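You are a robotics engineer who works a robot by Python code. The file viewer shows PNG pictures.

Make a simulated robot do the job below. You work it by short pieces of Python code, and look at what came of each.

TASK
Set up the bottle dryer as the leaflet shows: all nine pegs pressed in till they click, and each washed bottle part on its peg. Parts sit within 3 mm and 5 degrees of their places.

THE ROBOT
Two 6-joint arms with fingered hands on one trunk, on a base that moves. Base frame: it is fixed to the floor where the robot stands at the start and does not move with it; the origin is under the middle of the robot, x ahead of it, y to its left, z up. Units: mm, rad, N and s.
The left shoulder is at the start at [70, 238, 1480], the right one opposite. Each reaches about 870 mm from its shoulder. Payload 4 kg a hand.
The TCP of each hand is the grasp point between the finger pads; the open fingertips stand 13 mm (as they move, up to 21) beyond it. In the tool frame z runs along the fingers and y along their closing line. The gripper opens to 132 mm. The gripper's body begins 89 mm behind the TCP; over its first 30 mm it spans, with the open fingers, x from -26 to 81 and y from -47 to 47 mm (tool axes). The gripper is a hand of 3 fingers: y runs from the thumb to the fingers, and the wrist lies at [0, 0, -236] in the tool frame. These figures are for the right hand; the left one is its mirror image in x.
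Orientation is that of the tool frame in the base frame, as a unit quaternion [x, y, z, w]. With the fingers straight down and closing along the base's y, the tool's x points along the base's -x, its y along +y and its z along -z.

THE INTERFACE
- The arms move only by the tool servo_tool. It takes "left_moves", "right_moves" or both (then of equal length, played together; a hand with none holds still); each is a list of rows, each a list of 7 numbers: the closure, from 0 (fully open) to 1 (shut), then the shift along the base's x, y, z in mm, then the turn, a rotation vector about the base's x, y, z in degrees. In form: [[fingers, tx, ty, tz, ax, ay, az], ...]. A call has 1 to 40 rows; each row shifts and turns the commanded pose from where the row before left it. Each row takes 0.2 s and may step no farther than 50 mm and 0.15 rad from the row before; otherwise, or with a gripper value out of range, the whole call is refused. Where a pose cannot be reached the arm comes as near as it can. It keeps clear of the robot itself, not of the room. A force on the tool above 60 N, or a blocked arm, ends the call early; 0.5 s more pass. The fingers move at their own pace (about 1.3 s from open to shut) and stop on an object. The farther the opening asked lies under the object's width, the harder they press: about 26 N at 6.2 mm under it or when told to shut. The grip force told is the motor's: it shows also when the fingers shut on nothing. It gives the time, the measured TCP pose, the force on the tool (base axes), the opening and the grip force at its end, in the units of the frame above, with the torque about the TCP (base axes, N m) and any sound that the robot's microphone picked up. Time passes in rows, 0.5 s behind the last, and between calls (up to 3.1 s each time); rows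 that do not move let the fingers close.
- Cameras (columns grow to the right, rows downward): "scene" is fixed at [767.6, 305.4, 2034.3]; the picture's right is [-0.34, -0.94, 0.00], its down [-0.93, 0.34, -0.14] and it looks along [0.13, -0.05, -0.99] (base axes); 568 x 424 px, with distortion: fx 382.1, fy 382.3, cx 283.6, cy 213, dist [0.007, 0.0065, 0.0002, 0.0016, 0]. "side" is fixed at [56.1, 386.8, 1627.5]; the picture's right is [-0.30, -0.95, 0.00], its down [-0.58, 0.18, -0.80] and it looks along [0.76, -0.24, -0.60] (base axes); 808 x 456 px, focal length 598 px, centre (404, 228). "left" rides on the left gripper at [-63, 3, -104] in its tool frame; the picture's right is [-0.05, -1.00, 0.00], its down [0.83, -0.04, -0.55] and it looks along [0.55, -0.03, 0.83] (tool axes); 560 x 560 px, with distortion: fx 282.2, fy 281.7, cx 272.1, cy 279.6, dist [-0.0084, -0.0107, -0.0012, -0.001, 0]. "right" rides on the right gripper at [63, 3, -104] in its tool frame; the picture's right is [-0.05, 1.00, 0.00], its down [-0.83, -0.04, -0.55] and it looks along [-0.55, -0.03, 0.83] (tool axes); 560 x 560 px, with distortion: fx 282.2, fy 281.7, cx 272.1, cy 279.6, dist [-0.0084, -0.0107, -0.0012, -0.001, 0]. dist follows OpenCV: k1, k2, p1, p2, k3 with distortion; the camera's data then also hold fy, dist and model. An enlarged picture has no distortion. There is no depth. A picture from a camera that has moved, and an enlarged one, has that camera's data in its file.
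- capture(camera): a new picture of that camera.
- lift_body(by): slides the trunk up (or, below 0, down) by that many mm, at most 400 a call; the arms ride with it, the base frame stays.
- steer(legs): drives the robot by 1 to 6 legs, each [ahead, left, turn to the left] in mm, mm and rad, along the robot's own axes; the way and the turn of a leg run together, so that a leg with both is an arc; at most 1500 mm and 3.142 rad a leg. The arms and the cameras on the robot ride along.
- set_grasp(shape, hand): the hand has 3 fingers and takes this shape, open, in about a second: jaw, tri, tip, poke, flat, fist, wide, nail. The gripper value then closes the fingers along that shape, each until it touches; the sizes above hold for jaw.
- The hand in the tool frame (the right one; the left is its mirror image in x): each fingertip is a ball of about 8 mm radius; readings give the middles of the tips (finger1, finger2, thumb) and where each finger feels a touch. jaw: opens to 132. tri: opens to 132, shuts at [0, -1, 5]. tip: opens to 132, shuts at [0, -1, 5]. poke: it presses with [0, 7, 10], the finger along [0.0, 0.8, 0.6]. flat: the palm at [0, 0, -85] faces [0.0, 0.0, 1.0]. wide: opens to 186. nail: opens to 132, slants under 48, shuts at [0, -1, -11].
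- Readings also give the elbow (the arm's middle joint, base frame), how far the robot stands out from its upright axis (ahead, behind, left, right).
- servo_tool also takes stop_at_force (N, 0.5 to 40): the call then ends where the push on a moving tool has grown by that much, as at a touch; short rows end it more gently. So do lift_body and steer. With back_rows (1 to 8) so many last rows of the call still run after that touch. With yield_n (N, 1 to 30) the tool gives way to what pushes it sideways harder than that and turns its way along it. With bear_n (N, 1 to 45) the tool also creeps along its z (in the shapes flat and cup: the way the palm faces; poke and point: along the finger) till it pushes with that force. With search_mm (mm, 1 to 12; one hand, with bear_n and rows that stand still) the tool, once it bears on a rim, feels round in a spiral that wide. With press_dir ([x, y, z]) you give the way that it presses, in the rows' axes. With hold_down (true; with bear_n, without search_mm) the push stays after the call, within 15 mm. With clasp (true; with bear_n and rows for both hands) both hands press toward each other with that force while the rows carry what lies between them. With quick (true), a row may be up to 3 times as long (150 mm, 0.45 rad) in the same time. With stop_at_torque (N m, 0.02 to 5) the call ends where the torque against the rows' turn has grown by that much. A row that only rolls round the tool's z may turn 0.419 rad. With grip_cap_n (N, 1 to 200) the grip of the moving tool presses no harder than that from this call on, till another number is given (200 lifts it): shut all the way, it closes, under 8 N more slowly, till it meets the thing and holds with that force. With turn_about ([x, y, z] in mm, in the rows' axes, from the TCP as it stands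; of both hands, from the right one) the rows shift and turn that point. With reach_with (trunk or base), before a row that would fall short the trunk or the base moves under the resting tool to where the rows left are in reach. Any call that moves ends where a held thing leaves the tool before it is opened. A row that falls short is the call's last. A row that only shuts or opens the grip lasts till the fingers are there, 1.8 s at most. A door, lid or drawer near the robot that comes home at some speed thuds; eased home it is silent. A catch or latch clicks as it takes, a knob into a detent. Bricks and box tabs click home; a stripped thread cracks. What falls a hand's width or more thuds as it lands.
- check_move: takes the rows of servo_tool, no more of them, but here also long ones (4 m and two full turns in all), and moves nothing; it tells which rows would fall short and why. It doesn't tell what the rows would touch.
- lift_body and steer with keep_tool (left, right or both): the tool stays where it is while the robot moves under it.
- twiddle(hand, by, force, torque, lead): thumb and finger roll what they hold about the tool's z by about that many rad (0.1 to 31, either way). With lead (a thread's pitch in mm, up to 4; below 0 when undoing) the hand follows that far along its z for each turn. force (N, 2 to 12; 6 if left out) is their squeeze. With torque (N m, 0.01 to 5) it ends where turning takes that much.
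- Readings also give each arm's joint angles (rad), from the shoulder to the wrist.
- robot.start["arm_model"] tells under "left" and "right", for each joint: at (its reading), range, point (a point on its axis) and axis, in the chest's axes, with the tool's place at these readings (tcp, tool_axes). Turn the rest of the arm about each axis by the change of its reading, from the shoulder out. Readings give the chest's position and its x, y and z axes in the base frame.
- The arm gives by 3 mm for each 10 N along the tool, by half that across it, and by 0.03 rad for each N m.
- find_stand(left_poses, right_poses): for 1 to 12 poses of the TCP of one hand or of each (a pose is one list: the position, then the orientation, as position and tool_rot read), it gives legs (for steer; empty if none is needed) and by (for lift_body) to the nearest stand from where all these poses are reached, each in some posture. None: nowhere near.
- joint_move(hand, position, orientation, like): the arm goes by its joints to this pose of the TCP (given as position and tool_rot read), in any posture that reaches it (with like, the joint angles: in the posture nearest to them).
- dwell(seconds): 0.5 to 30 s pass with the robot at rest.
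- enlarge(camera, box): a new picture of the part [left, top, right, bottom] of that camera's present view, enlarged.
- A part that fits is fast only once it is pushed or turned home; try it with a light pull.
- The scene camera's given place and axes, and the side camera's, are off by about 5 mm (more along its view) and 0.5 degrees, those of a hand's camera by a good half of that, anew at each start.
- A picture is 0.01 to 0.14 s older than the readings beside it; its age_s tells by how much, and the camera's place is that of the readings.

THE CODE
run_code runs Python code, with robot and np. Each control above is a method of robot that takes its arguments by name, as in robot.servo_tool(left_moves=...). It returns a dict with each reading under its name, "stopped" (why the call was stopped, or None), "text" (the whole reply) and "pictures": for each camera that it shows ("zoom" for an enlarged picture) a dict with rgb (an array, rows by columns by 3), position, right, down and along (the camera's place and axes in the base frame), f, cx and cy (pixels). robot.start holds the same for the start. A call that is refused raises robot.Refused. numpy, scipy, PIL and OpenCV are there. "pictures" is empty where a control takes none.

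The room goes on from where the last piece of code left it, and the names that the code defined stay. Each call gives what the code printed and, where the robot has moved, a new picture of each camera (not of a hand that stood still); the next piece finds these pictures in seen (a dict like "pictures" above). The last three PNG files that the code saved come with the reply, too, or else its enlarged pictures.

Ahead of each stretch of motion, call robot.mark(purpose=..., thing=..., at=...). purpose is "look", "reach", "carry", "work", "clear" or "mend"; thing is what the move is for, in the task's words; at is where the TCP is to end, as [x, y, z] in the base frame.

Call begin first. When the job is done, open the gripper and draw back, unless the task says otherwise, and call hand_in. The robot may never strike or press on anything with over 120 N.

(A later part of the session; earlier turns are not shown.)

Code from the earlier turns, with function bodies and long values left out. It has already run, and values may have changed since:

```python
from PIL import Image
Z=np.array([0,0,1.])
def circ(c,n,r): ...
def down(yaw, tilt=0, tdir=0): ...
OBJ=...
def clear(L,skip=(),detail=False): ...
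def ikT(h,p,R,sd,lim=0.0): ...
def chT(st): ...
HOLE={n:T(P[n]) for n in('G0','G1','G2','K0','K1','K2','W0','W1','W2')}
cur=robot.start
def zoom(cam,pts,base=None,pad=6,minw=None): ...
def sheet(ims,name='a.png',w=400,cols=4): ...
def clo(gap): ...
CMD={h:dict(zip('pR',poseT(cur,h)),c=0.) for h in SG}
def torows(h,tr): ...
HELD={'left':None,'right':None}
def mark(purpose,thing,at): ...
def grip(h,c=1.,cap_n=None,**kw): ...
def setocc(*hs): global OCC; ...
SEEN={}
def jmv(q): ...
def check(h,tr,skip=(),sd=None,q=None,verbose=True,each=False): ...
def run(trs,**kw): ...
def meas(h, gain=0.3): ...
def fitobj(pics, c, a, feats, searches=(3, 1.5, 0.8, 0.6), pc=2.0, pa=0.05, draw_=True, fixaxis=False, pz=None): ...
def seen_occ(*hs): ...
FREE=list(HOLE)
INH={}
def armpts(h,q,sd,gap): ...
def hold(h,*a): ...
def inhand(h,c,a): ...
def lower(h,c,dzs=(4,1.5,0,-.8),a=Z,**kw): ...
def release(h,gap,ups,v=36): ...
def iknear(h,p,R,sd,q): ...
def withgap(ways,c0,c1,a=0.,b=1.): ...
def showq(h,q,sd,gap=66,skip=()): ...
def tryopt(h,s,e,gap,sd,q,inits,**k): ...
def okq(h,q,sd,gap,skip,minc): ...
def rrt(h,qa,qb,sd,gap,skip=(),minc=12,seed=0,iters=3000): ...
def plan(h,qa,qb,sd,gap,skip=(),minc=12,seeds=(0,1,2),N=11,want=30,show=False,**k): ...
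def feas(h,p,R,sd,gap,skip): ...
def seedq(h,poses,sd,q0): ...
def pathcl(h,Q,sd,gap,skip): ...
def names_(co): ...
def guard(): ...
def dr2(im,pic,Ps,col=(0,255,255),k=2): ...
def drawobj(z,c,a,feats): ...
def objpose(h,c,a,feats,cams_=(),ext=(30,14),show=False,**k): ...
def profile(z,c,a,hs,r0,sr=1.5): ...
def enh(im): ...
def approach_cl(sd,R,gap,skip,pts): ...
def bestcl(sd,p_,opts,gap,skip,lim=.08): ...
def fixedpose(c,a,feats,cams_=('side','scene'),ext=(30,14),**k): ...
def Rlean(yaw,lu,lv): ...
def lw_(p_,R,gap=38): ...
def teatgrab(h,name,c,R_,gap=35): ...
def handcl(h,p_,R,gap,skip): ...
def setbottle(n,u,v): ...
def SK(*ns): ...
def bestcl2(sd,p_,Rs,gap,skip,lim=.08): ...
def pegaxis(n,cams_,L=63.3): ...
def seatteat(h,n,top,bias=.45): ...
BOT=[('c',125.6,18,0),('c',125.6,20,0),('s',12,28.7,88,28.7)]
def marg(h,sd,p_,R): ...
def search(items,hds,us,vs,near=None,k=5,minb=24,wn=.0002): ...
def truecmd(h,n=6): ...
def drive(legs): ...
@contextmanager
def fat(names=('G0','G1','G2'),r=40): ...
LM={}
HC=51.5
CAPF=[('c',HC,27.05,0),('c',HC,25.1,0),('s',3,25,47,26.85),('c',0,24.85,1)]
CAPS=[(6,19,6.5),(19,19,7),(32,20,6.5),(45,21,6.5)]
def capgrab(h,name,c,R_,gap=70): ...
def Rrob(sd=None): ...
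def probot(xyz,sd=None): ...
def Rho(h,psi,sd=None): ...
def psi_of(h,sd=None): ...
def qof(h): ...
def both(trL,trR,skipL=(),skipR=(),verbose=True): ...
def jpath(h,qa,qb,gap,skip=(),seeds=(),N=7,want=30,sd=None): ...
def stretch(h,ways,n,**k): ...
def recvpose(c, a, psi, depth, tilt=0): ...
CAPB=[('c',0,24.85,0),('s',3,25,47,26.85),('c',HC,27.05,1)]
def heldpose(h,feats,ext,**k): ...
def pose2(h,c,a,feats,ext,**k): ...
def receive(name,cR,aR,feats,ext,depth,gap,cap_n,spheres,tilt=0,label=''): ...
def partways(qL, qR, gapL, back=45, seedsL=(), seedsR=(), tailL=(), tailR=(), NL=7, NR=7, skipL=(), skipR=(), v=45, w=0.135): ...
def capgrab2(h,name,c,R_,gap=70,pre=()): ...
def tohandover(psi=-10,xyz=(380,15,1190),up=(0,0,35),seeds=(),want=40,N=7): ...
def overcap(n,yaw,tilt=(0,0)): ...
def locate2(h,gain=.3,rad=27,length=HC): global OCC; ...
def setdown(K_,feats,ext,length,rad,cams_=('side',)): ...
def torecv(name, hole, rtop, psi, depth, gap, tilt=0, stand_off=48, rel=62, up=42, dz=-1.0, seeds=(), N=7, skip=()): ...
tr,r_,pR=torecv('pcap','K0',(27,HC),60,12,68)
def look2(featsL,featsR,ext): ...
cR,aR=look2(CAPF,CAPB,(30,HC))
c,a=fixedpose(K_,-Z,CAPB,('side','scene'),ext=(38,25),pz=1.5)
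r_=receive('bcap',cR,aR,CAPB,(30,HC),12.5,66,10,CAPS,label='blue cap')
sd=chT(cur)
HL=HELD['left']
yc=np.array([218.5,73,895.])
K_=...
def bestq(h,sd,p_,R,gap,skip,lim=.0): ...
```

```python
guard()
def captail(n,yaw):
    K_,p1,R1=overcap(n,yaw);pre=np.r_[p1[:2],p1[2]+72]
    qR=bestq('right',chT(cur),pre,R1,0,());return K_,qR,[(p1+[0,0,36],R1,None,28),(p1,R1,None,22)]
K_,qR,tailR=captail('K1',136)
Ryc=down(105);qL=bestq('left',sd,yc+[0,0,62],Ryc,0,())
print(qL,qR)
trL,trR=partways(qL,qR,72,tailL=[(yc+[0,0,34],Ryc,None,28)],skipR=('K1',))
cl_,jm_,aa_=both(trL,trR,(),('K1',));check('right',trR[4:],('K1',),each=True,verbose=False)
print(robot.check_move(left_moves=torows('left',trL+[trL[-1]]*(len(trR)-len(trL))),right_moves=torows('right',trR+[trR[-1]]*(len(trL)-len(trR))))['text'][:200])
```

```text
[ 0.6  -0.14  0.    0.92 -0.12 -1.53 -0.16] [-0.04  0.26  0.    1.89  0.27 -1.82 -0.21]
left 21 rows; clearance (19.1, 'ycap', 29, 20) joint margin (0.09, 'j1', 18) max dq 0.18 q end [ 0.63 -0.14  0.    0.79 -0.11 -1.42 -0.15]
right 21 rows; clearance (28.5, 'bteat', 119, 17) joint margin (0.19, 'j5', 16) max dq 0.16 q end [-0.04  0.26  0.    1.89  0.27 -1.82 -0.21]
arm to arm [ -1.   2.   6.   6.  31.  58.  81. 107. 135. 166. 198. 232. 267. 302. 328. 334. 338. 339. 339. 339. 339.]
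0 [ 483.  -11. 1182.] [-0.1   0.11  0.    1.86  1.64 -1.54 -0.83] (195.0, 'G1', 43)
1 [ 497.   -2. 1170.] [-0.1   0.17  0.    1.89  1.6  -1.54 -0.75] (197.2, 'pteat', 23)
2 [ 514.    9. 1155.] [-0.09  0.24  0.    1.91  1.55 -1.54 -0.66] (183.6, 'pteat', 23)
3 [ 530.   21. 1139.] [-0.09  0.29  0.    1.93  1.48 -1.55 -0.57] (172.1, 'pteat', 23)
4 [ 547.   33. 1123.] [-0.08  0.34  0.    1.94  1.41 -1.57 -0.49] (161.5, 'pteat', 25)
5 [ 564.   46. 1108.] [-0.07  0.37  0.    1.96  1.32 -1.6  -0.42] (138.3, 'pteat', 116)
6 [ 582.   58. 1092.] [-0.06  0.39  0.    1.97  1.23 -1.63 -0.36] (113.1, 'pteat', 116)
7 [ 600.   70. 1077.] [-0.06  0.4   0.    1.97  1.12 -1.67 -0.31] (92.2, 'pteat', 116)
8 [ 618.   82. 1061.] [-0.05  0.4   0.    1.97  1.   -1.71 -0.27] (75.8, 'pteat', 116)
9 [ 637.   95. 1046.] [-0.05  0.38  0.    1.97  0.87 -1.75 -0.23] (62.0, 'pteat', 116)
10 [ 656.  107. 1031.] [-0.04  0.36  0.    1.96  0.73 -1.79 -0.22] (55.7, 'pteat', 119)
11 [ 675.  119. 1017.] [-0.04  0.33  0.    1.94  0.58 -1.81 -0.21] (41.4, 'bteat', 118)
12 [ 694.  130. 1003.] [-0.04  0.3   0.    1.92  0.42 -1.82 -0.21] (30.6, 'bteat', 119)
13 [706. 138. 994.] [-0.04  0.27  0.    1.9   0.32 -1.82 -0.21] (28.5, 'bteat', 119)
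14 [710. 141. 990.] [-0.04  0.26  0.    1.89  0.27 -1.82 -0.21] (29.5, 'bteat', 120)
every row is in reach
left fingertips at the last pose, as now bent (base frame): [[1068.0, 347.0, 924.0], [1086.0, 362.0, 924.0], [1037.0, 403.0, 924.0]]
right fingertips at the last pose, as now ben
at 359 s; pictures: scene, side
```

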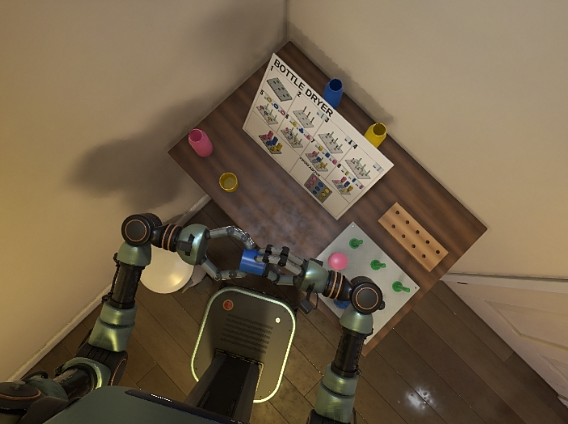

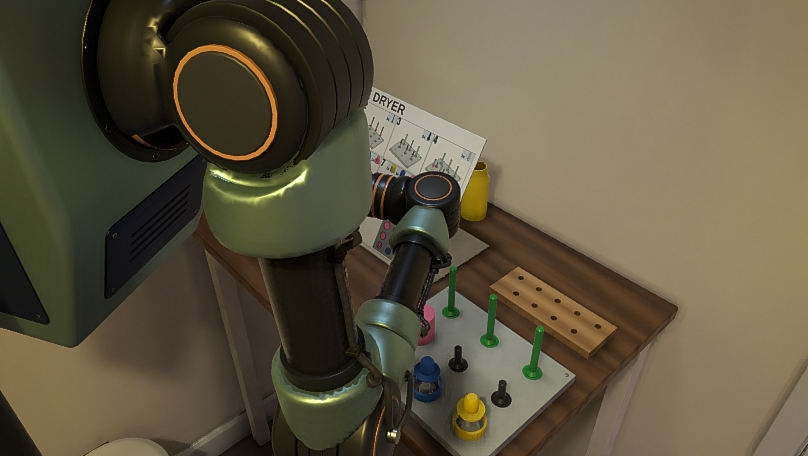

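```python
guard()
trL,trR=partways(qL,qR,72,tailL=[(yc+[0,0,34],Ryc,None,28)],tailR=tailR,skipR=('K1',))
cl_,jm_,aa_=both(trL,trR,(),('K1',));assert cl_>6 and jm_>.06
print([min(d_[0] for d_ in clear(L,('K1',),4) if d_[1]!='table') for L in check.Ls[-8:]])
mark('carry','blue cap',K_-[0,0,10])
run({'left':trL,'right':trR})
h='right';locate2(h,.4);c,a=heldpose(h,CAPB,(38,25));inhand(h,c,a);print(INH[h],'rim - hole',c+HC*a-np.r_[K_[:2],869])
```

```text
left 24 rows; clearance (19.1, 'ycap', 29, 20) joint margin (0.09, 'j1', 18) max dq 0.18 q end [ 0.63 -0.14  0.    0.79 -0.11 -1.42 -0.15]
right 24 rows; clearance (9.0, 'table', 79, 23) joint margin (0.17, 'j5', 18) max dq 0.17 q end [-0.05  0.21  0.    1.68  0.21 -1.61 -0.27]
arm to arm [ -1.   2.   6.   6.  30.  56.  77. 101. 127. 154. 184. 214. 246. 278. 307. 318. 330. 338. 339. 339. 339. 339. 339. 339.]
[46.9, 35.4, 31.3, 26.2, 25.6, 24.1, 20.5, 20.4]
left t 365.2 p [219.83  74.13 928.8 ] err [ 1.33  1.13 -0.2 ] [-0.13 -0.22  0.04] F [ 0.62  0.15 -0.5 ] gap 70.3 grip 0.0 stop None
right t 365.2 p [711.22 142.35 918.7 ] err [0.8  1.48 0.28] [ 0.24 -0.01  0.05] F [ 0.03  0.31 -0.1 ] gap 44.2 grip 10.4 stop None
  > right_touch: [[10.1, 25.6, 4.7], [-8.5, 24.7, 5.2], [0.7, -24.9, 4.2]]
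  > left joints allow a turn about the tool's z of: [2.793, -3.142]
  > right joints allow a turn about the tool's z of: [3.142, -2.618]
locate ['G0', 'G2', 'bteat'] read [711.96 143.26 918.45] seen [710.84 140.96 919.11] cmd [710.42 140.87 918.42] rms 0.82
origin [709.12 140.9  929.57] tilt [-0.03 -0.2 ] (132, 142)
(array([  1.19,   1.43, -10.43]), array([ 0.01, -0.02,  1.  ])) rim - hole [ 0.12 -0.57  9.07]
at 365 s; pictures: scene, right, left, side, a.png
```

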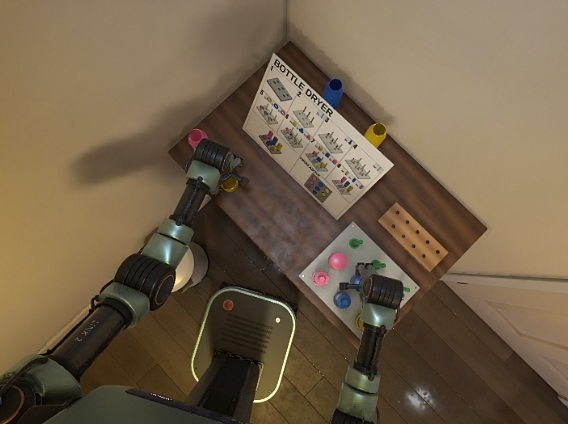

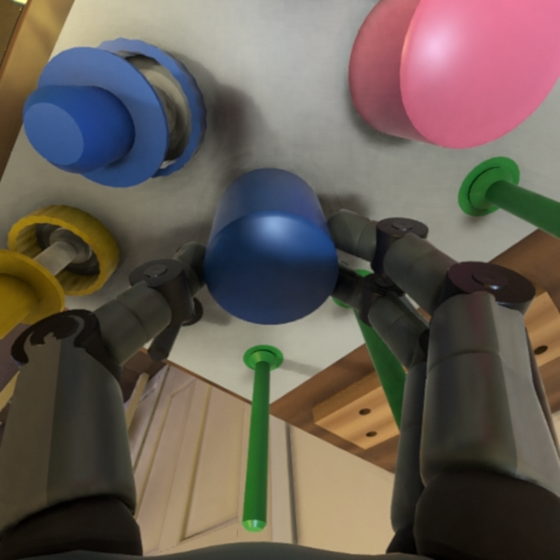

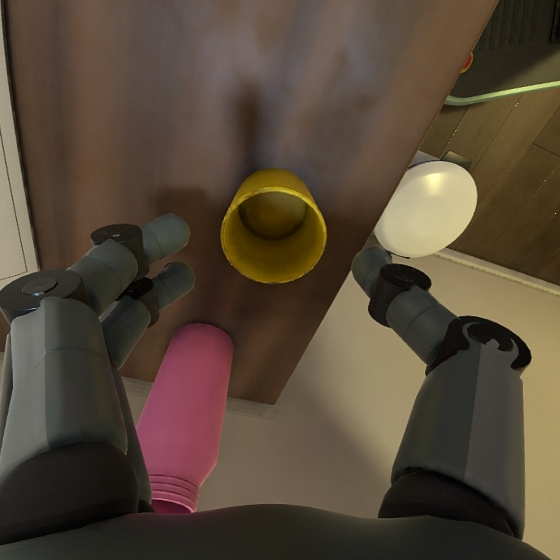

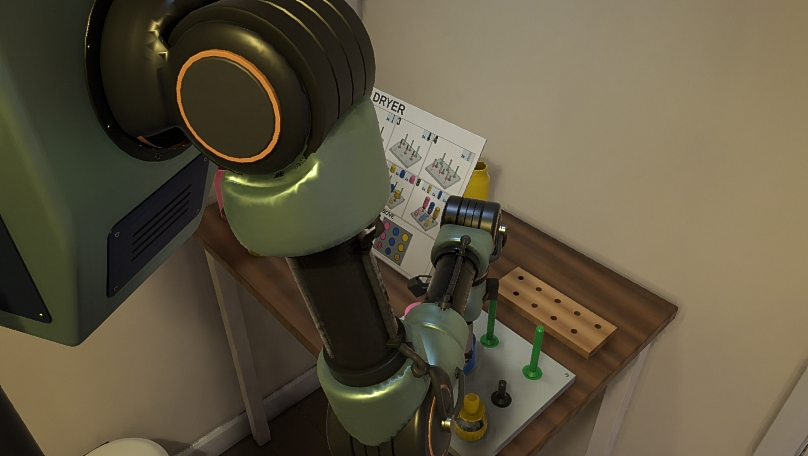

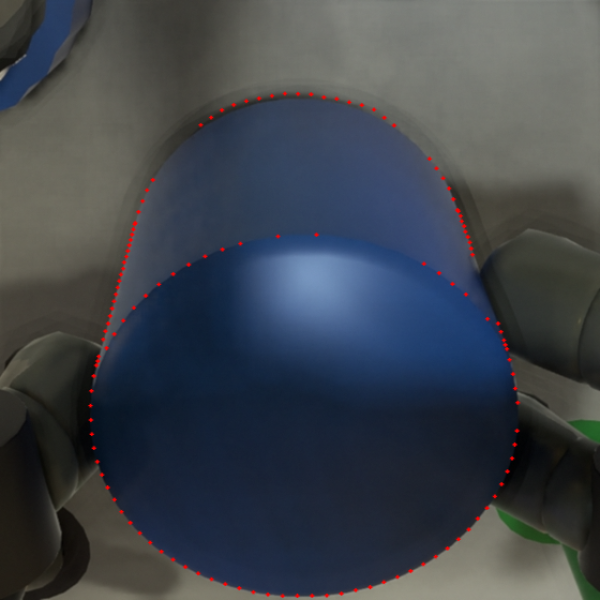

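```python
guard()
def setdown(K_,feats,ext,length,rad,cams_=()):
    h='right';lower(h,K_,dzs=(4,1.5,0,-1,-2,-3),a=-Z,stop_at_force=3)
    locate2(h,0,rad,length);c,a=heldpose(h,feats,ext);print('mouth - hole',c+length*a-np.r_[K_[:2],869],'end',c[:2]-K_[:2]);z1=objpose.zs[0]['ov']
    if cams_:
        seen_occ(h);zs=[zoom(x_,np.vstack([circ(c,a,rad+4),circ(c+length*a,a,rad+4)]),pad=6) for x_ in cams_]
        c2,a2=fitobj(zs,np.r_[c[:2],869+length],-Z,feats,pa=.003,pz=.3);setocc();print('fixed cams',c2-K_,fitobj.q);z1=[z1]+[z['ov'] for z in zs]
    sheet(z1 if cams_ else[z1],'r.png',w=450)
    return c,a
cB,aB=setdown(K_,CAPB,(38,25),HC,27)
h='left';meas(h,gain=.3)
c,a=objpose(h,np.array([218.5,73,850.8]),Z,CAPF,ext=(38,28),pa=.01,searches=(4,2,1,.6),pc=4)
mark('reach','yellow cap',yc)
c,a=capgrab(h,'ycap',c,Ryc)
```

```text
right t 366.6 p [711.96 141.57 907.2 ] err [1.26 0.18 0.16] [-0.1   0.07 -0.03] F [-0.71 -0.34  0.  ] gap 44.2 grip 9.5 stop None
  > right_touch: [[9.5, 25.8, 5.6], [-8.5, 24.6, 5.2], [1.1, -25.2, 4.1]]
  > right joints allow a turn about the tool's z of: [3.142, -2.618]
locate ['G0', 'G2', 'bteat'] read [711.55 142.59 907.09] seen [710.34 140.96 908.74] cmd [710.7  141.38 907.04] rms 0.84
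origin [708.78 141.   918.86] tilt [0.1  0.45] (128, 144)
mouth - hole [-0.1   0.1  -1.63] end [-0.19 -0.3 ]
origin [217.32  73.46 851.55] tilt [-0.   -0.05] (186, 231)
[218.38  71.75 896.21]
left 4 rows; clearance (78.7, 'pbottle', 3, 3) joint margin (0.11, 'j1', 0) max dq 0.08 q end [ 0.68 -0.13  0.    0.59 -0.1  -1.27 -0.14]
left t 368.1 p [220.13  71.68 894.8 ] err [ 1.75 -0.07 -1.41] [-0.13 -0.22  0.04] F [-0.08  1.03 -1.2 ] gap 70.3 grip 0.1 stop None
  > right_touch: [[11.3, 25.2, 4.9], [-8.5, 24.1, 4.0], [1.2, -25.7, 4.1]]
  > left joints allow a turn about the tool's z of: [2.793, -3.142]
origin [217.07  71.2  852.  ] tilt [0.4  0.17] (175, 202)
ball-p [-0.13  0.87  1.56]
at 368 s; pictures: scene, right, left, side, r.png, a.png
```

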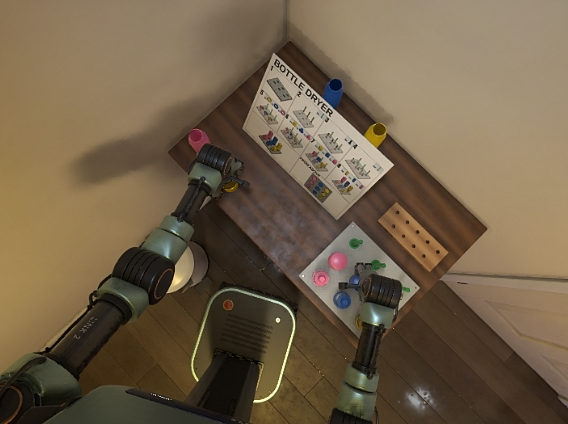

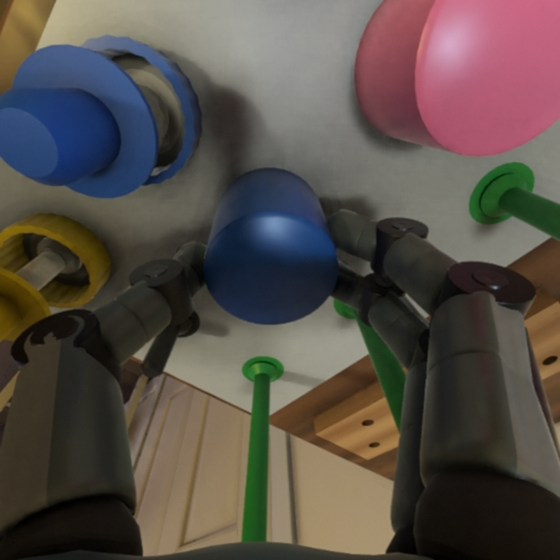

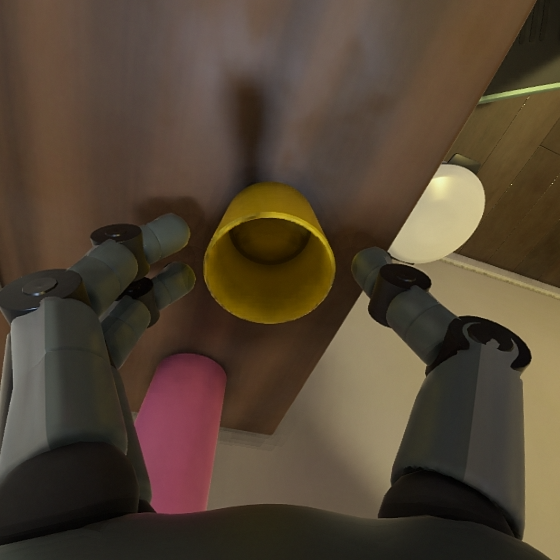

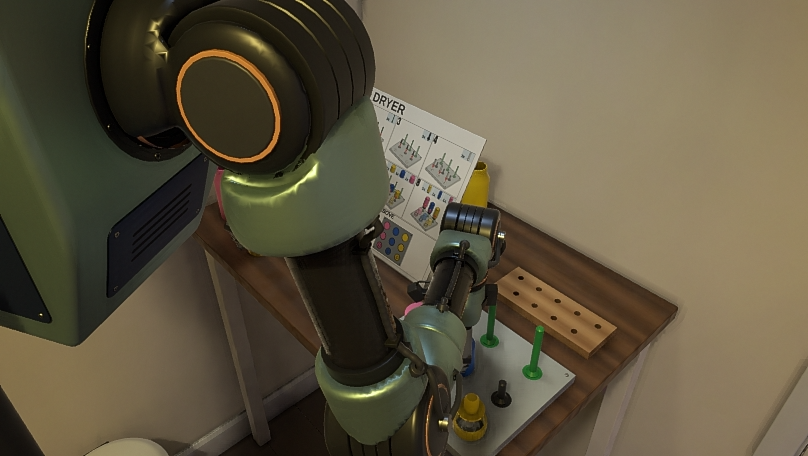

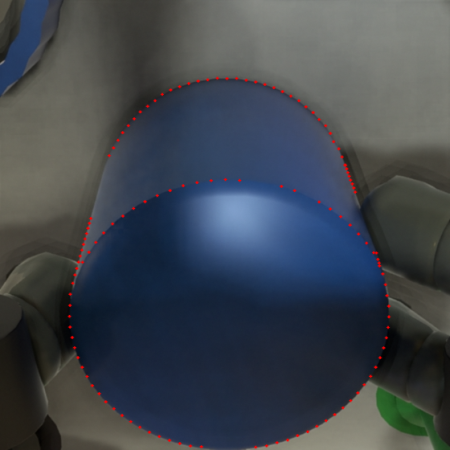

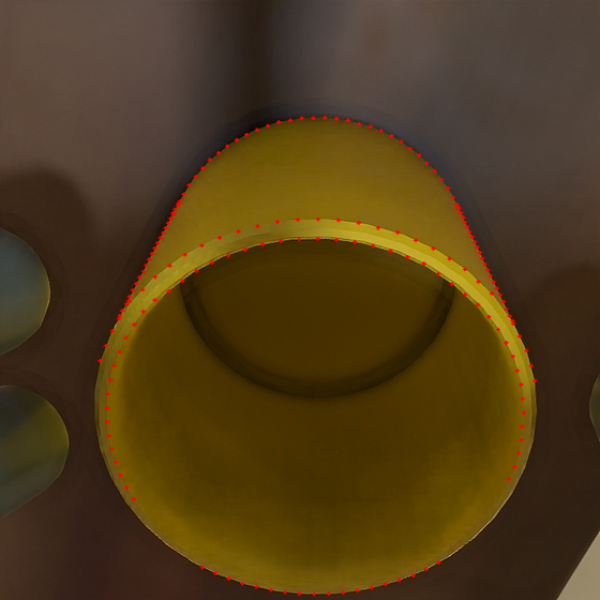

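```python
guard();h='left'
grip(h,1.,10);meas(h,gain=.2);c,a=objpose(h,c,Z,CAPF,ext=(38,28));hold(h,'ycap',c,a,CAPS);print(INH[h])
def meet(name,hole,rtop,psiL,psiR,depth,gap,xyz=(380,15,1190),tilt=0,upL=(0,0,35),seedsL=(),**k):
    trL,pL,RL,qL=tohandover(psiL,xyz,upL,seedsL);old=CMD['left'];CMD['left']=trL[-1]
    try: trR,_,pR=torecv(name,hole,rtop,psiR,depth,gap,tilt,**k)
    finally: CMD['left']=old
    if len(trL)>=len(trR)-2: trR=trR[:-6]+[trR[-7]]*0+trR[-6:]
    print('--together');r=both(trL,trR,(),(name,hole));return trL,trR,r,pL,pR
trL,trR,r_,pL,pR=meet('bcap','K1',(27,HC),-10,60,12.5,68,dz=-1.5)
print(check('left',trL[2:],()),len(trL),len(trR))
```

```text
left t 369.6 p [219.04  72.18 895.1 ] err [ 0.58  0.66 -0.58] [-0.07 -0.18  0.05] F [ 0.14 -0.17  0.1 ] gap 46.8 grip 9.4 stop None
  > left_touch: [[-9.8, 25.8, 4.8], [10.3, 26.1, 4.8], [0.5, -24.5, 3.7]]
  > right_touch: [[10.8, 25.1, 5.2], [-9.5, 23.2, 4.9], [1.0, -24.8, 3.5]]
  > left joints allow a turn about the tool's z of: [2.793, -3.142]
  tips [[-11.1, 32.1, 5.2], [11.9, 31.6, 4.3], [0.0, -30.9, 4.1]]
origin [217.98  72.4  851.81] tilt [0.42 0.61] (174, 205)
(array([-0.18,  0.72, 42.45]), array([-0.01,  0.01, -1.  ]))
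left 23 rows; clearance (219.2, 'lwall', 54, 0) joint margin (0.21, 'j1', 0) max dq 1.73 q end [-0.1   0.05  0.    1.86  1.62 -1.56  0.02]
right 23 rows; clearance (18.4, 'pcap', 6, 3) joint margin (0.29, 'j5', 7) max dq 0.18 q end [-0.11  0.25  0.    1.83  1.82 -1.5  -0.9 ]
arm to arm [226. 226. 226. 226. 225. 224. 214. 201. 192. 185. 180. 176. 169. 147. 125. 104.  85.  69.  56.  45.  36.  33.  33.]
own part 9.34454538146295
--together
left 23 rows; clearance (-4.1, 'table', 44, 0) joint margin (0.11, 'j1', 1) max dq 0.16 q end [-0.1   0.05  0.    1.86  1.62 -1.56  0.02]
right 23 rows; clearance (18.4, 'pcap', 6, 3) joint margin (0.29, 'j5', 7) max dq 0.18 q end [-0.11  0.25  0.    1.83  1.82 -1.5  -0.9 ]
arm to arm [339. 339. 339. 339. 339. 338. 319. 299. 275. 247. 220. 195. 172. 147. 124. 104.  85.  69.  56.  45.  36.  33.  33.]
left 15 rows; clearance (31.0, 'table', 49, 0) joint margin (0.11, 'j1', 0) max dq 0.28 q end [-0.1   0.05  0.    1.86  1.62 -1.56  0.02]
(31.0, 0.11) 17 23
at 370 s; pictures: scene, left, side, a.png
```

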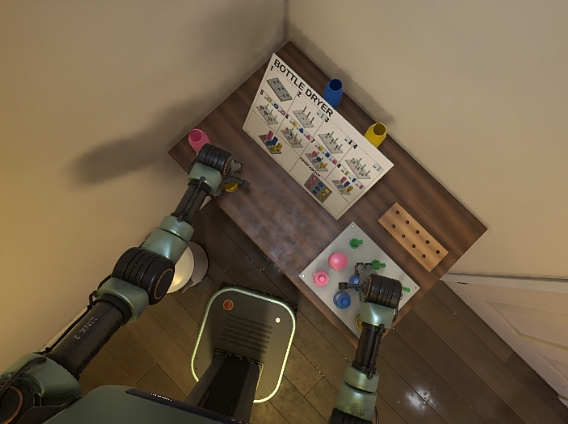

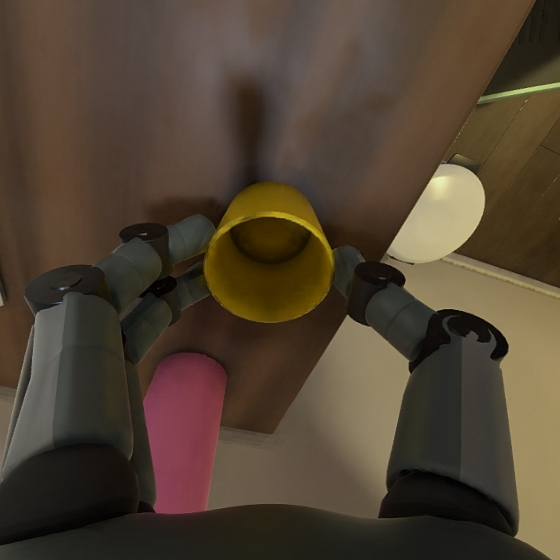

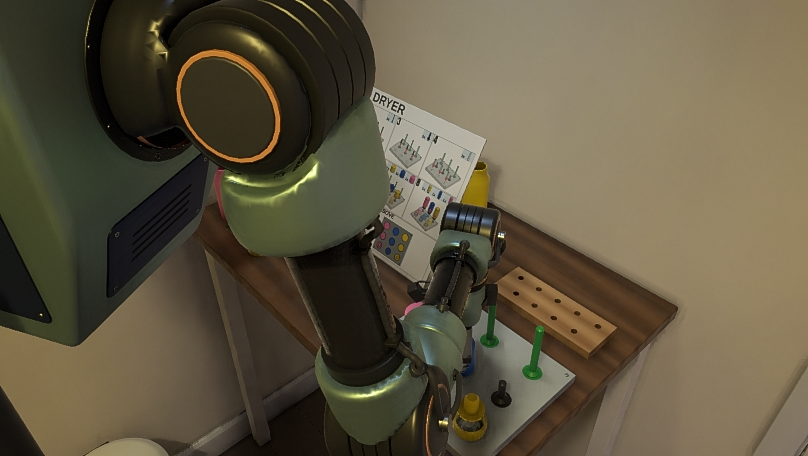

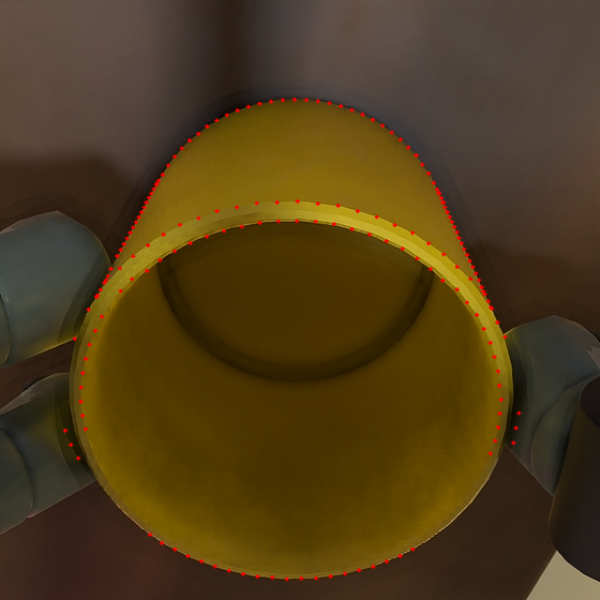

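```python
guard()
mark('carry','yellow cap',pL)
run({'left':trL,'right':trR});assert cur['left_finger_gap']>40
c,a=fixedpose(K_,-Z,CAPB,('scene',),ext=(38,25),pz=.3,pa=.003);print('blue cap',c-K_);Image.open('a.png').save('c.png')
cR,aR=look2(CAPF,CAPB,(30,HC))
d_=(cR-SEEN['right'][0])@SEEN['right'][1];assert np.abs(d_-[0,.9,40]).max()<6
r_=receive('ycap',cR,aR,CAPB,(30,HC),12.5,66,10,CAPS,label='yellow cap')
```

```text
left t 374.7 p [ 445.75  -32.   1192.  ] err [ 0.15 -1.17  2.  ] [-0.01  0.19  0.16] F [0.43 0.46 0.8 ] gap 45.7 grip 9.7 stop None
right t 374.7 p [ 517.14   10.66 1188.5 ] err [-0.38  0.97 -0.6 ] [-0.02  0.03 -0.28] F [-0.13 -0.05  0.2 ] gap 67.2 grip 0.0 stop None
  > left_touch: [[-10.4, 25.2, 4.8], [9.8, 26.2, 5.4], [-0.3, -25.3, 3.7]]
  > left joints allow a turn about the tool's z of: [2.967, -2.967]
  > right joints allow a turn about the tool's z of: [3.84, -2.094]
origin [708.08 140.59 920.49] tilt [0.   0.01] (89, 103)
blue cap [-0.89 -0.7  -0.01]
left sees origin [ 479.7   -11.2  1189.33] axis [-0.87 -0.49  0.04] (167, 202)
(array([ 0.91,  0.71, 42.44]), array([-0.03,  0.01, -1.  ]))
right sees origin [ 483.05   -9.06 1190.75] axis [-0.87 -0.49  0.03] (131, 136)
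in right tool frame [ 0.67  1.57 41.01] [0.01 0.02 1.  ]
right t 376.4 p [ 473.86  -12.57 1190.2 ] err [-1.    1.67 -0.52] [-0.04 -0.03 -0.31] F [ 0.47  0.55 -0.8 ] gap 65.8 grip 0.1 stop None
  > left_touch: [[-9.9, 25.5, 5.4], [9.8, 26.2, 5.0], [-0.1, -24.4, 4.2]]
  > right joints allow a turn about the tool's z of: [3.84, -2.094]
right sees origin [ 482.73   -8.03 1188.4 ] axis [-0.87 -0.49  0.03] (133, 140)
ball plane centre in tool [-0.19 -0.71  4.19] axis [ 0. -0.  1.]
right t 378.8 p [ 474.91  -13.39 1188.3 ] err [-0.17  1.32 -1.23] [-0.04 -0.03 -0.31] F [-0.79  0.91  0.7 ] gap 44.2 grip 10.3 stop None
  > left_touch: [[-9.6, 25.9, 5.1], [10.6, 25.8, 5.2], [0.4, -25.4, 4.1]]
  > right_touch: [[9.3, 25.1, 4.4], [-8.0, 23.8, 4.6], [-0.3, -23.4, 3.3]]
  > right joints allow a turn about the tool's z of: [3.84, -2.094]
[[12.3, 30.0, 4.8], [-12.3, 28.9, 4.6], [-0.4, -31.3, 3.9]] left F [ 1.16  0.13 -0.3 ] left gap 45.3
right sees origin [ 483.15   -7.95 1189.  ] axis [-0.88 -0.48  0.03] (114, 137)
(array([ 0.44,  1.05, -8.09]), array([-0., -0.,  1.]))
at 379 s; pictures: scene, right, left, side, c.png, b.png, a.png
```

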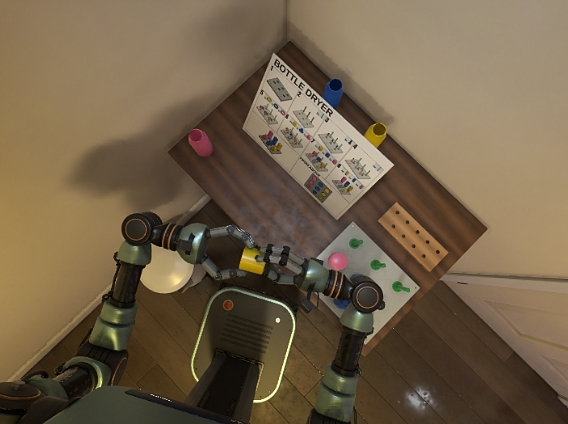

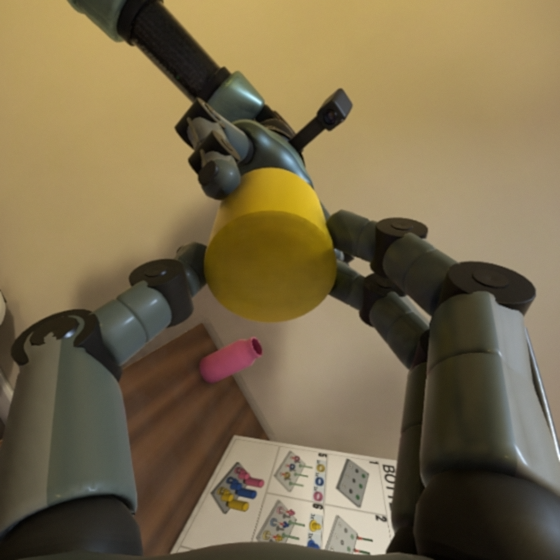

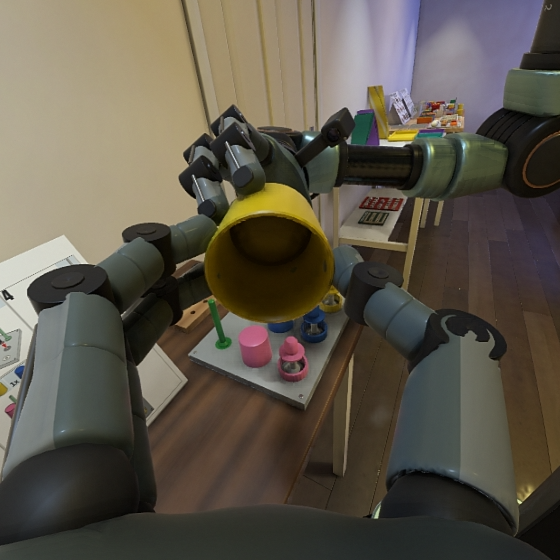

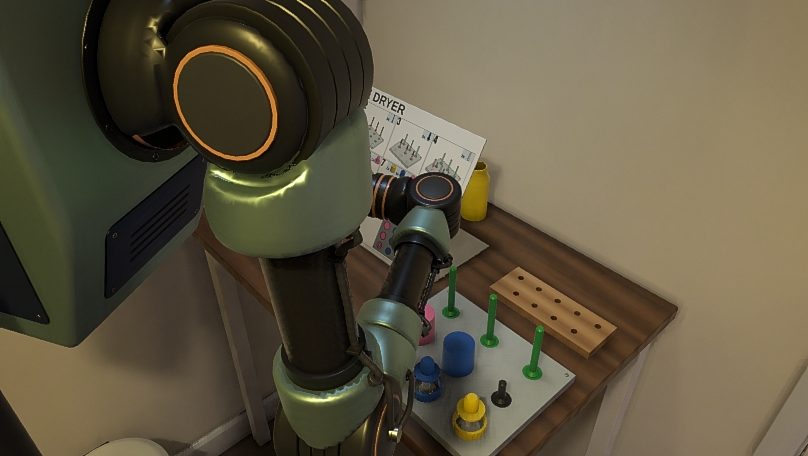

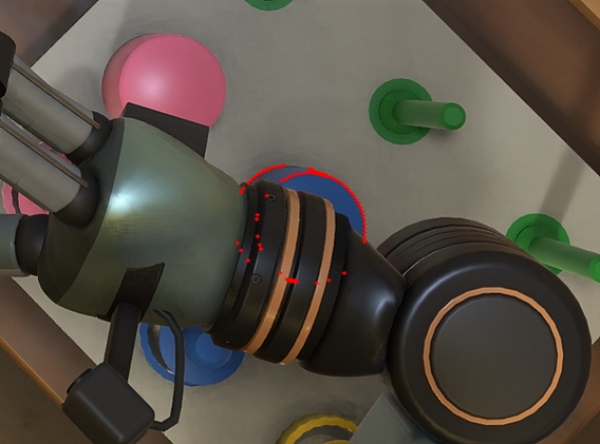

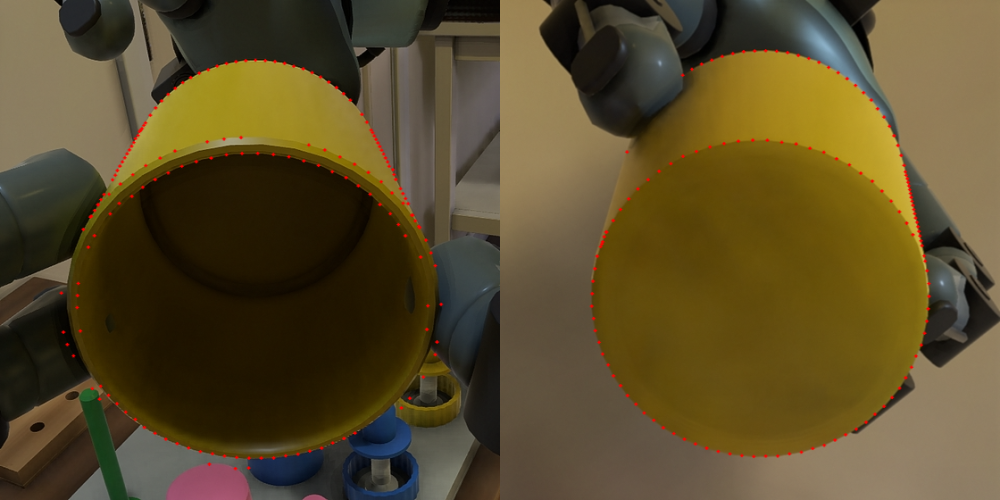

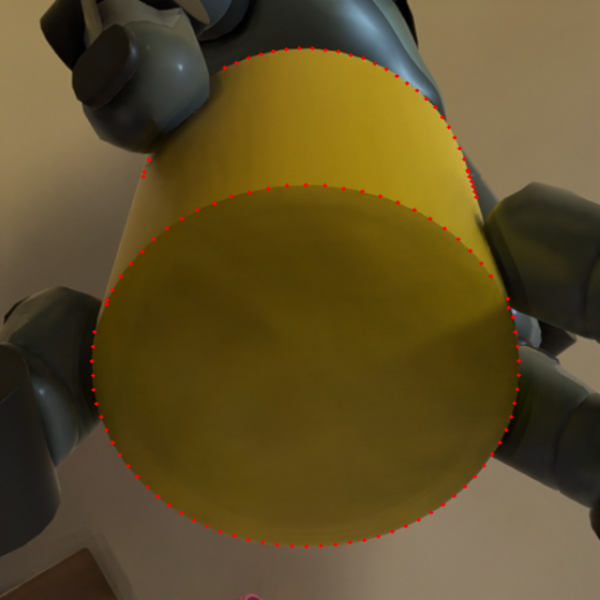

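```python
guard()
c_,a_=fixedpose(np.r_[HOLE['K1'][:2],920],-Z,CAPB,('side',),ext=(38,25),pz=.3,pa=.003);print('blue cap',c_-HOLE['K1']);LM['bcap']=(c_.copy(),24.85)
pb,_=fixedpose(np.r_[OBJ['pbottle'][:2],850.8],Z,BOT,('scene','right'),ext=(75,65),pa=.003,pz=.2);Image.open('a.png').save('c.png')
sd=chT(cur);HL=HELD['left'];HELD['left']=None
ball=np.r_[pb[:2],850.8+84]
for t_ in(16,20,24):
    R=down(29,t_,-61);o_=[]
    for dp in([0,0,0],[8,-14,35],[12,-22,70]):
        q=bestq('left',sd,ball-4.6*R[:,2]+dp,R,74,());o_.append(None if q is None else (q.round(2),round(jmv(q).min(),2),clear(armpts('left',q,sd,76),SK('pbottle'),1)))
    print(t_,o_)
HELD['left']=HL
for yaw in(130,136,142):
    K_,p1,R1=overcap('K2',yaw);q=bestq('right',sd,p1-[0,0,8],R1,62,());print(yaw,q,clear(armpts('right',q,sd,62),('K2',),2))
for z_ in(975,1030,1090):
    for t_ in(15,20):
        q=bestq('right',sd,np.r_[HOLE['G0'][:2],z_],down(235,t_,-35),74,());print(z_,t_,q,q is not None and (jmv(q).min().round(2),clear(armpts('right',q,sd,74),('G0',),2)))
```

```text
origin [708.48 140.52 919.98] tilt [-0.   -0.01] (116, 144)
blue cap [-0.49 -0.77 50.98]
origin [ 79.91  95.71 850.71] tilt [0.   0.02] (272, 360)
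16 [(array([ 0.74,  0.05,  0.  ,  0.61,  0.06, -1.07, -1.63]), np.float64(0.33), [(44.4, 'lwall', 23)]), (array([ 0.61,  0.06,  0.  ,  0.94,  0.06, -1.27, -1.61]), np.float64(0.3), [(52.4, 'lwall', 23)]), (array([ 0.57,  0.07,  0.  ,  1.12,  0.07, -1.41, -1.61]), np.float64(0.3), [(56.4, 'lwall', 23)])]
20 [(array([ 0.65,  0.06,  0.  ,  0.75,  0.07, -1.05, -1.63]), np.float64(0.31), [(45.8, 'lwall', 26)]), (array([ 0.54,  0.06,  0.  ,  1.04,  0.07, -1.23, -1.61]), np.float64(0.29), [(53.8, 'lwall', 26)]), (array([ 0.51,  0.07,  0.  ,  1.2 ,  0.07, -1.36, -1.6 ]), np.float64(0.28), [(57.8, 'lwall', 26)])]
24 [(array([ 0.58,  0.06,  0.  ,  0.85,  0.07, -1.01, -1.62]), np.float64(0.29), [(46.6, 'lwall', 26)]), (array([ 0.48,  0.07,  0.  ,  1.11,  0.07, -1.18, -1.61]), np.float64(0.27), [(54.6, 'lwall', 26)]), (array([ 0.45,  0.07,  0.  ,  1.27,  0.08, -1.3 , -1.6 ]), np.float64(0.28), [(58.6, 'lwall', 26)])]
130 [-0.18  0.48  0.    1.7   0.48 -1.5  -0.12] [(16.2, 'yteat', 25), (19.3, 'G2', 13)]
136 [-0.18  0.48  0.    1.7   0.48 -1.5  -0.23] [(18.9, 'bcap', 7), (21.5, 'yteat', 25)]
142 [-0.18  0.48  0.    1.7   0.48 -1.5  -0.33] [(15.4, 'bcap', 7), (26.7, 'yteat', 25)]
975 15 [ 0.15  0.15  0.    1.62  0.26 -1.52 -2.  ] (np.float64(0.31), [(39.2, 'pcap', 9), (56.5, 'G1', 26)])
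975 20 [ 0.09  0.18  0.    1.66  0.33 -1.43 -2.  ] (np.float64(0.34), [(38.5, 'pcap', 9), (54.4, 'G1', 25)])
1030 15 [ 0.18  0.17  0.    1.75  0.28 -1.69 -1.96] (np.float64(0.32), [(78.7, 'G1', 29), (93.6, 'pcap', 9)])
1030 20 [ 0.12  0.21  0.    1.8   0.35 -1.59 -1.94] (np.float64(0.37), [(79.1, 'G1', 29), (92.8, 'pcap', 9)])
1090 15 [ 0.24  0.19  0.    1.87  0.32 -1.86 -1.91] (np.float64(0.15), [(123.7, 'G1', 29), (140.4, 'leaf', 29)])
1090 20 [ 0.18  0.24  0.    1.92  0.39 -1.76 -1.88] (np.float64(0.25), [(124.0, 'G1', 29), (140.1, 'leaf', 29)])
at 379 s; pictures: a.png, c.png
```

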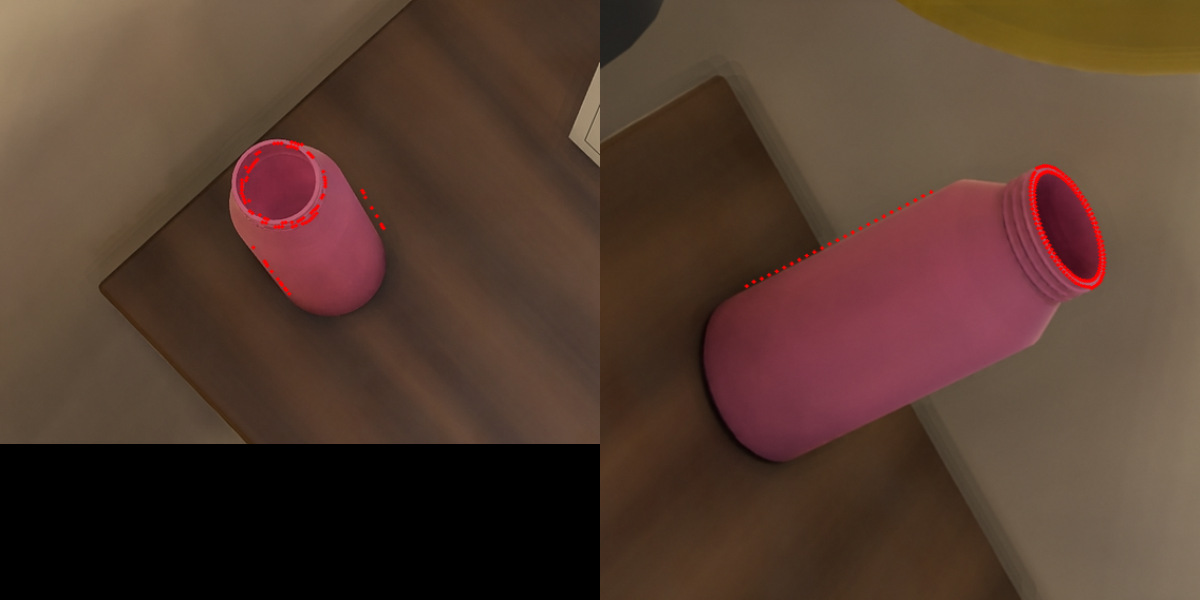

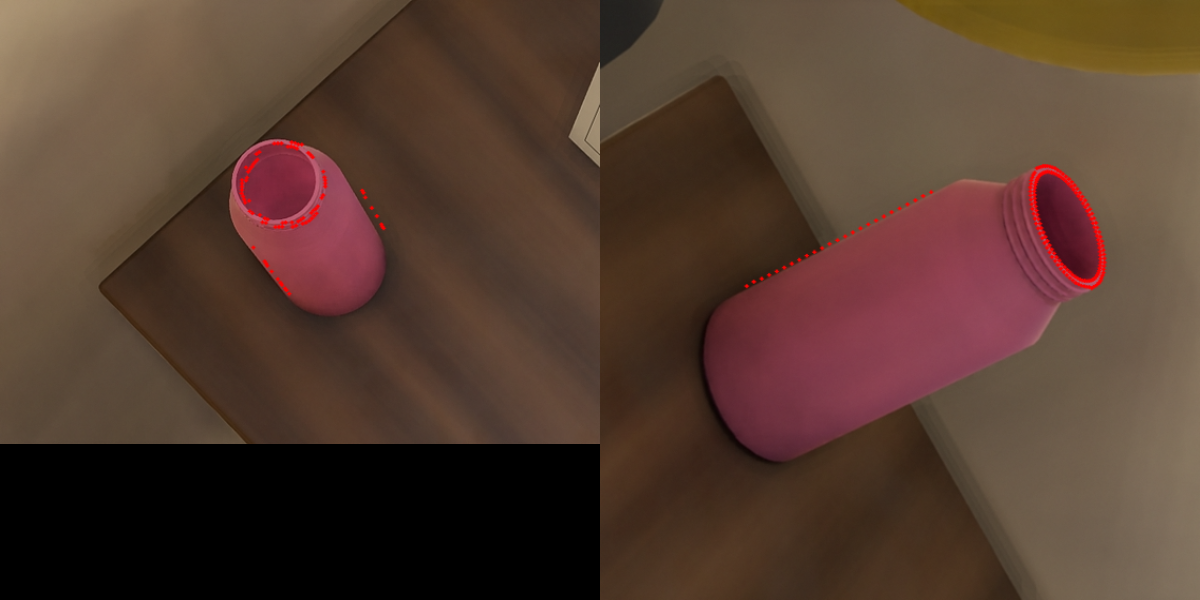

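```python
guard()
pb,_=fixedpose(np.r_[76.3,93.3,850.8],Z,BOT,('scene',),ext=(75,65),pa=.003,pz=.2);setbottle('pbottle',*pb[:2])
Rpb=down(29,18,-61);ball=np.r_[pb[:2],850.8+84];hovL=ball-4.6*Rpb[:,2]+[6,-11,62]
K_,qR,tailR=captail('K2',135)
qL=bestq('left',sd,hovL+[8,-14,22],Rpb,0,())
trL,trR=partways(qL,qR,76,tailL=[(hovL,Rpb,None,24)],tailR=tailR,skipR=('K2',))
cl_,jm_,aa_=both(trL,trR,(),('K2',));assert cl_>6 and jm_>.06
print([min(d_[0] for d_ in clear(L,('K2',),4) if d_[1]!='table') for L in check.Ls[-10:]])
mark('carry','yellow cap',K_-[0,0,10])
run({'left':trL,'right':trR})
h='right';locate2(h,.4);c,a=heldpose(h,CAPB,(38,25));inhand(h,c,a);print(INH[h],'rim - hole',c+HC*a-np.r_[K_[:2],869])
```

```text
origin [ 73.99  94.5  850.81] tilt [-0.04  0.02] (91, 124)
left 27 rows; clearance (24.4, 'pbottle_n', 29, 26) joint margin (0.2, 'j1', 0) max dq 0.12 q end [ 0.59  0.08  0.    1.05  0.08 -1.33 -1.62]
right 27 rows; clearance (9.0, 'table', 79, 24) joint margin (0.23, 'j1', 0) max dq 0.13 q end [-0.19  0.5   0.    1.73  0.49 -1.52 -0.2 ]
arm to arm [  0.   4.   8.   6.  30.  59.  88. 118. 152. 189. 227. 268. 303. 339. 339. 339. 339. 339. 339. 339. 339. 339. 339. 339. 339. 339. 339.]
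[45.0, 36.0, 31.3, 26.1, 25.9, 23.7, 20.5, 20.4, 20.4, 20.4]
left t 385.5 p [  80.69   83.49 1004.1 ] err [0.01 1.24 2.93] [ 0.22 -0.29 -0.14] F [ 0.34 -0.93 -1.3 ] gap 75.5 grip 0.0 stop None
right t 385.5 p [799.49 141.11 918.6 ] err [-0.39  0.09 -1.8 ] [ 0.31  0.03 -0.18] F [0.48 0.33 0.1 ] gap 44.2 grip 10.5 stop None
  > right_touch: [[9.7, 25.5, 4.7], [-8.1, 24.0, 5.2], [0.2, -24.0, 3.9]]
  > left joints allow a turn about the tool's z of: [1.396, -4.538]
  > right joints allow a turn about the tool's z of: [3.142, -2.793]
locate ['G1', 'yteat'] read [801.39 143.02 918.85] seen [799.27 141.96 919.41] cmd [799.88 141.02 920.4 ] rms 0.79
origin [798.17 142.3  927.63] tilt [ 0.06 -0.18] (141, 147)
(array([ 0.55,  1.08, -8.21]), array([ 0.  , -0.01,  1.  ])) rim - hole [-0.64  0.7   7.13]
at 386 s; pictures: scene, right, left, side, a.png
```

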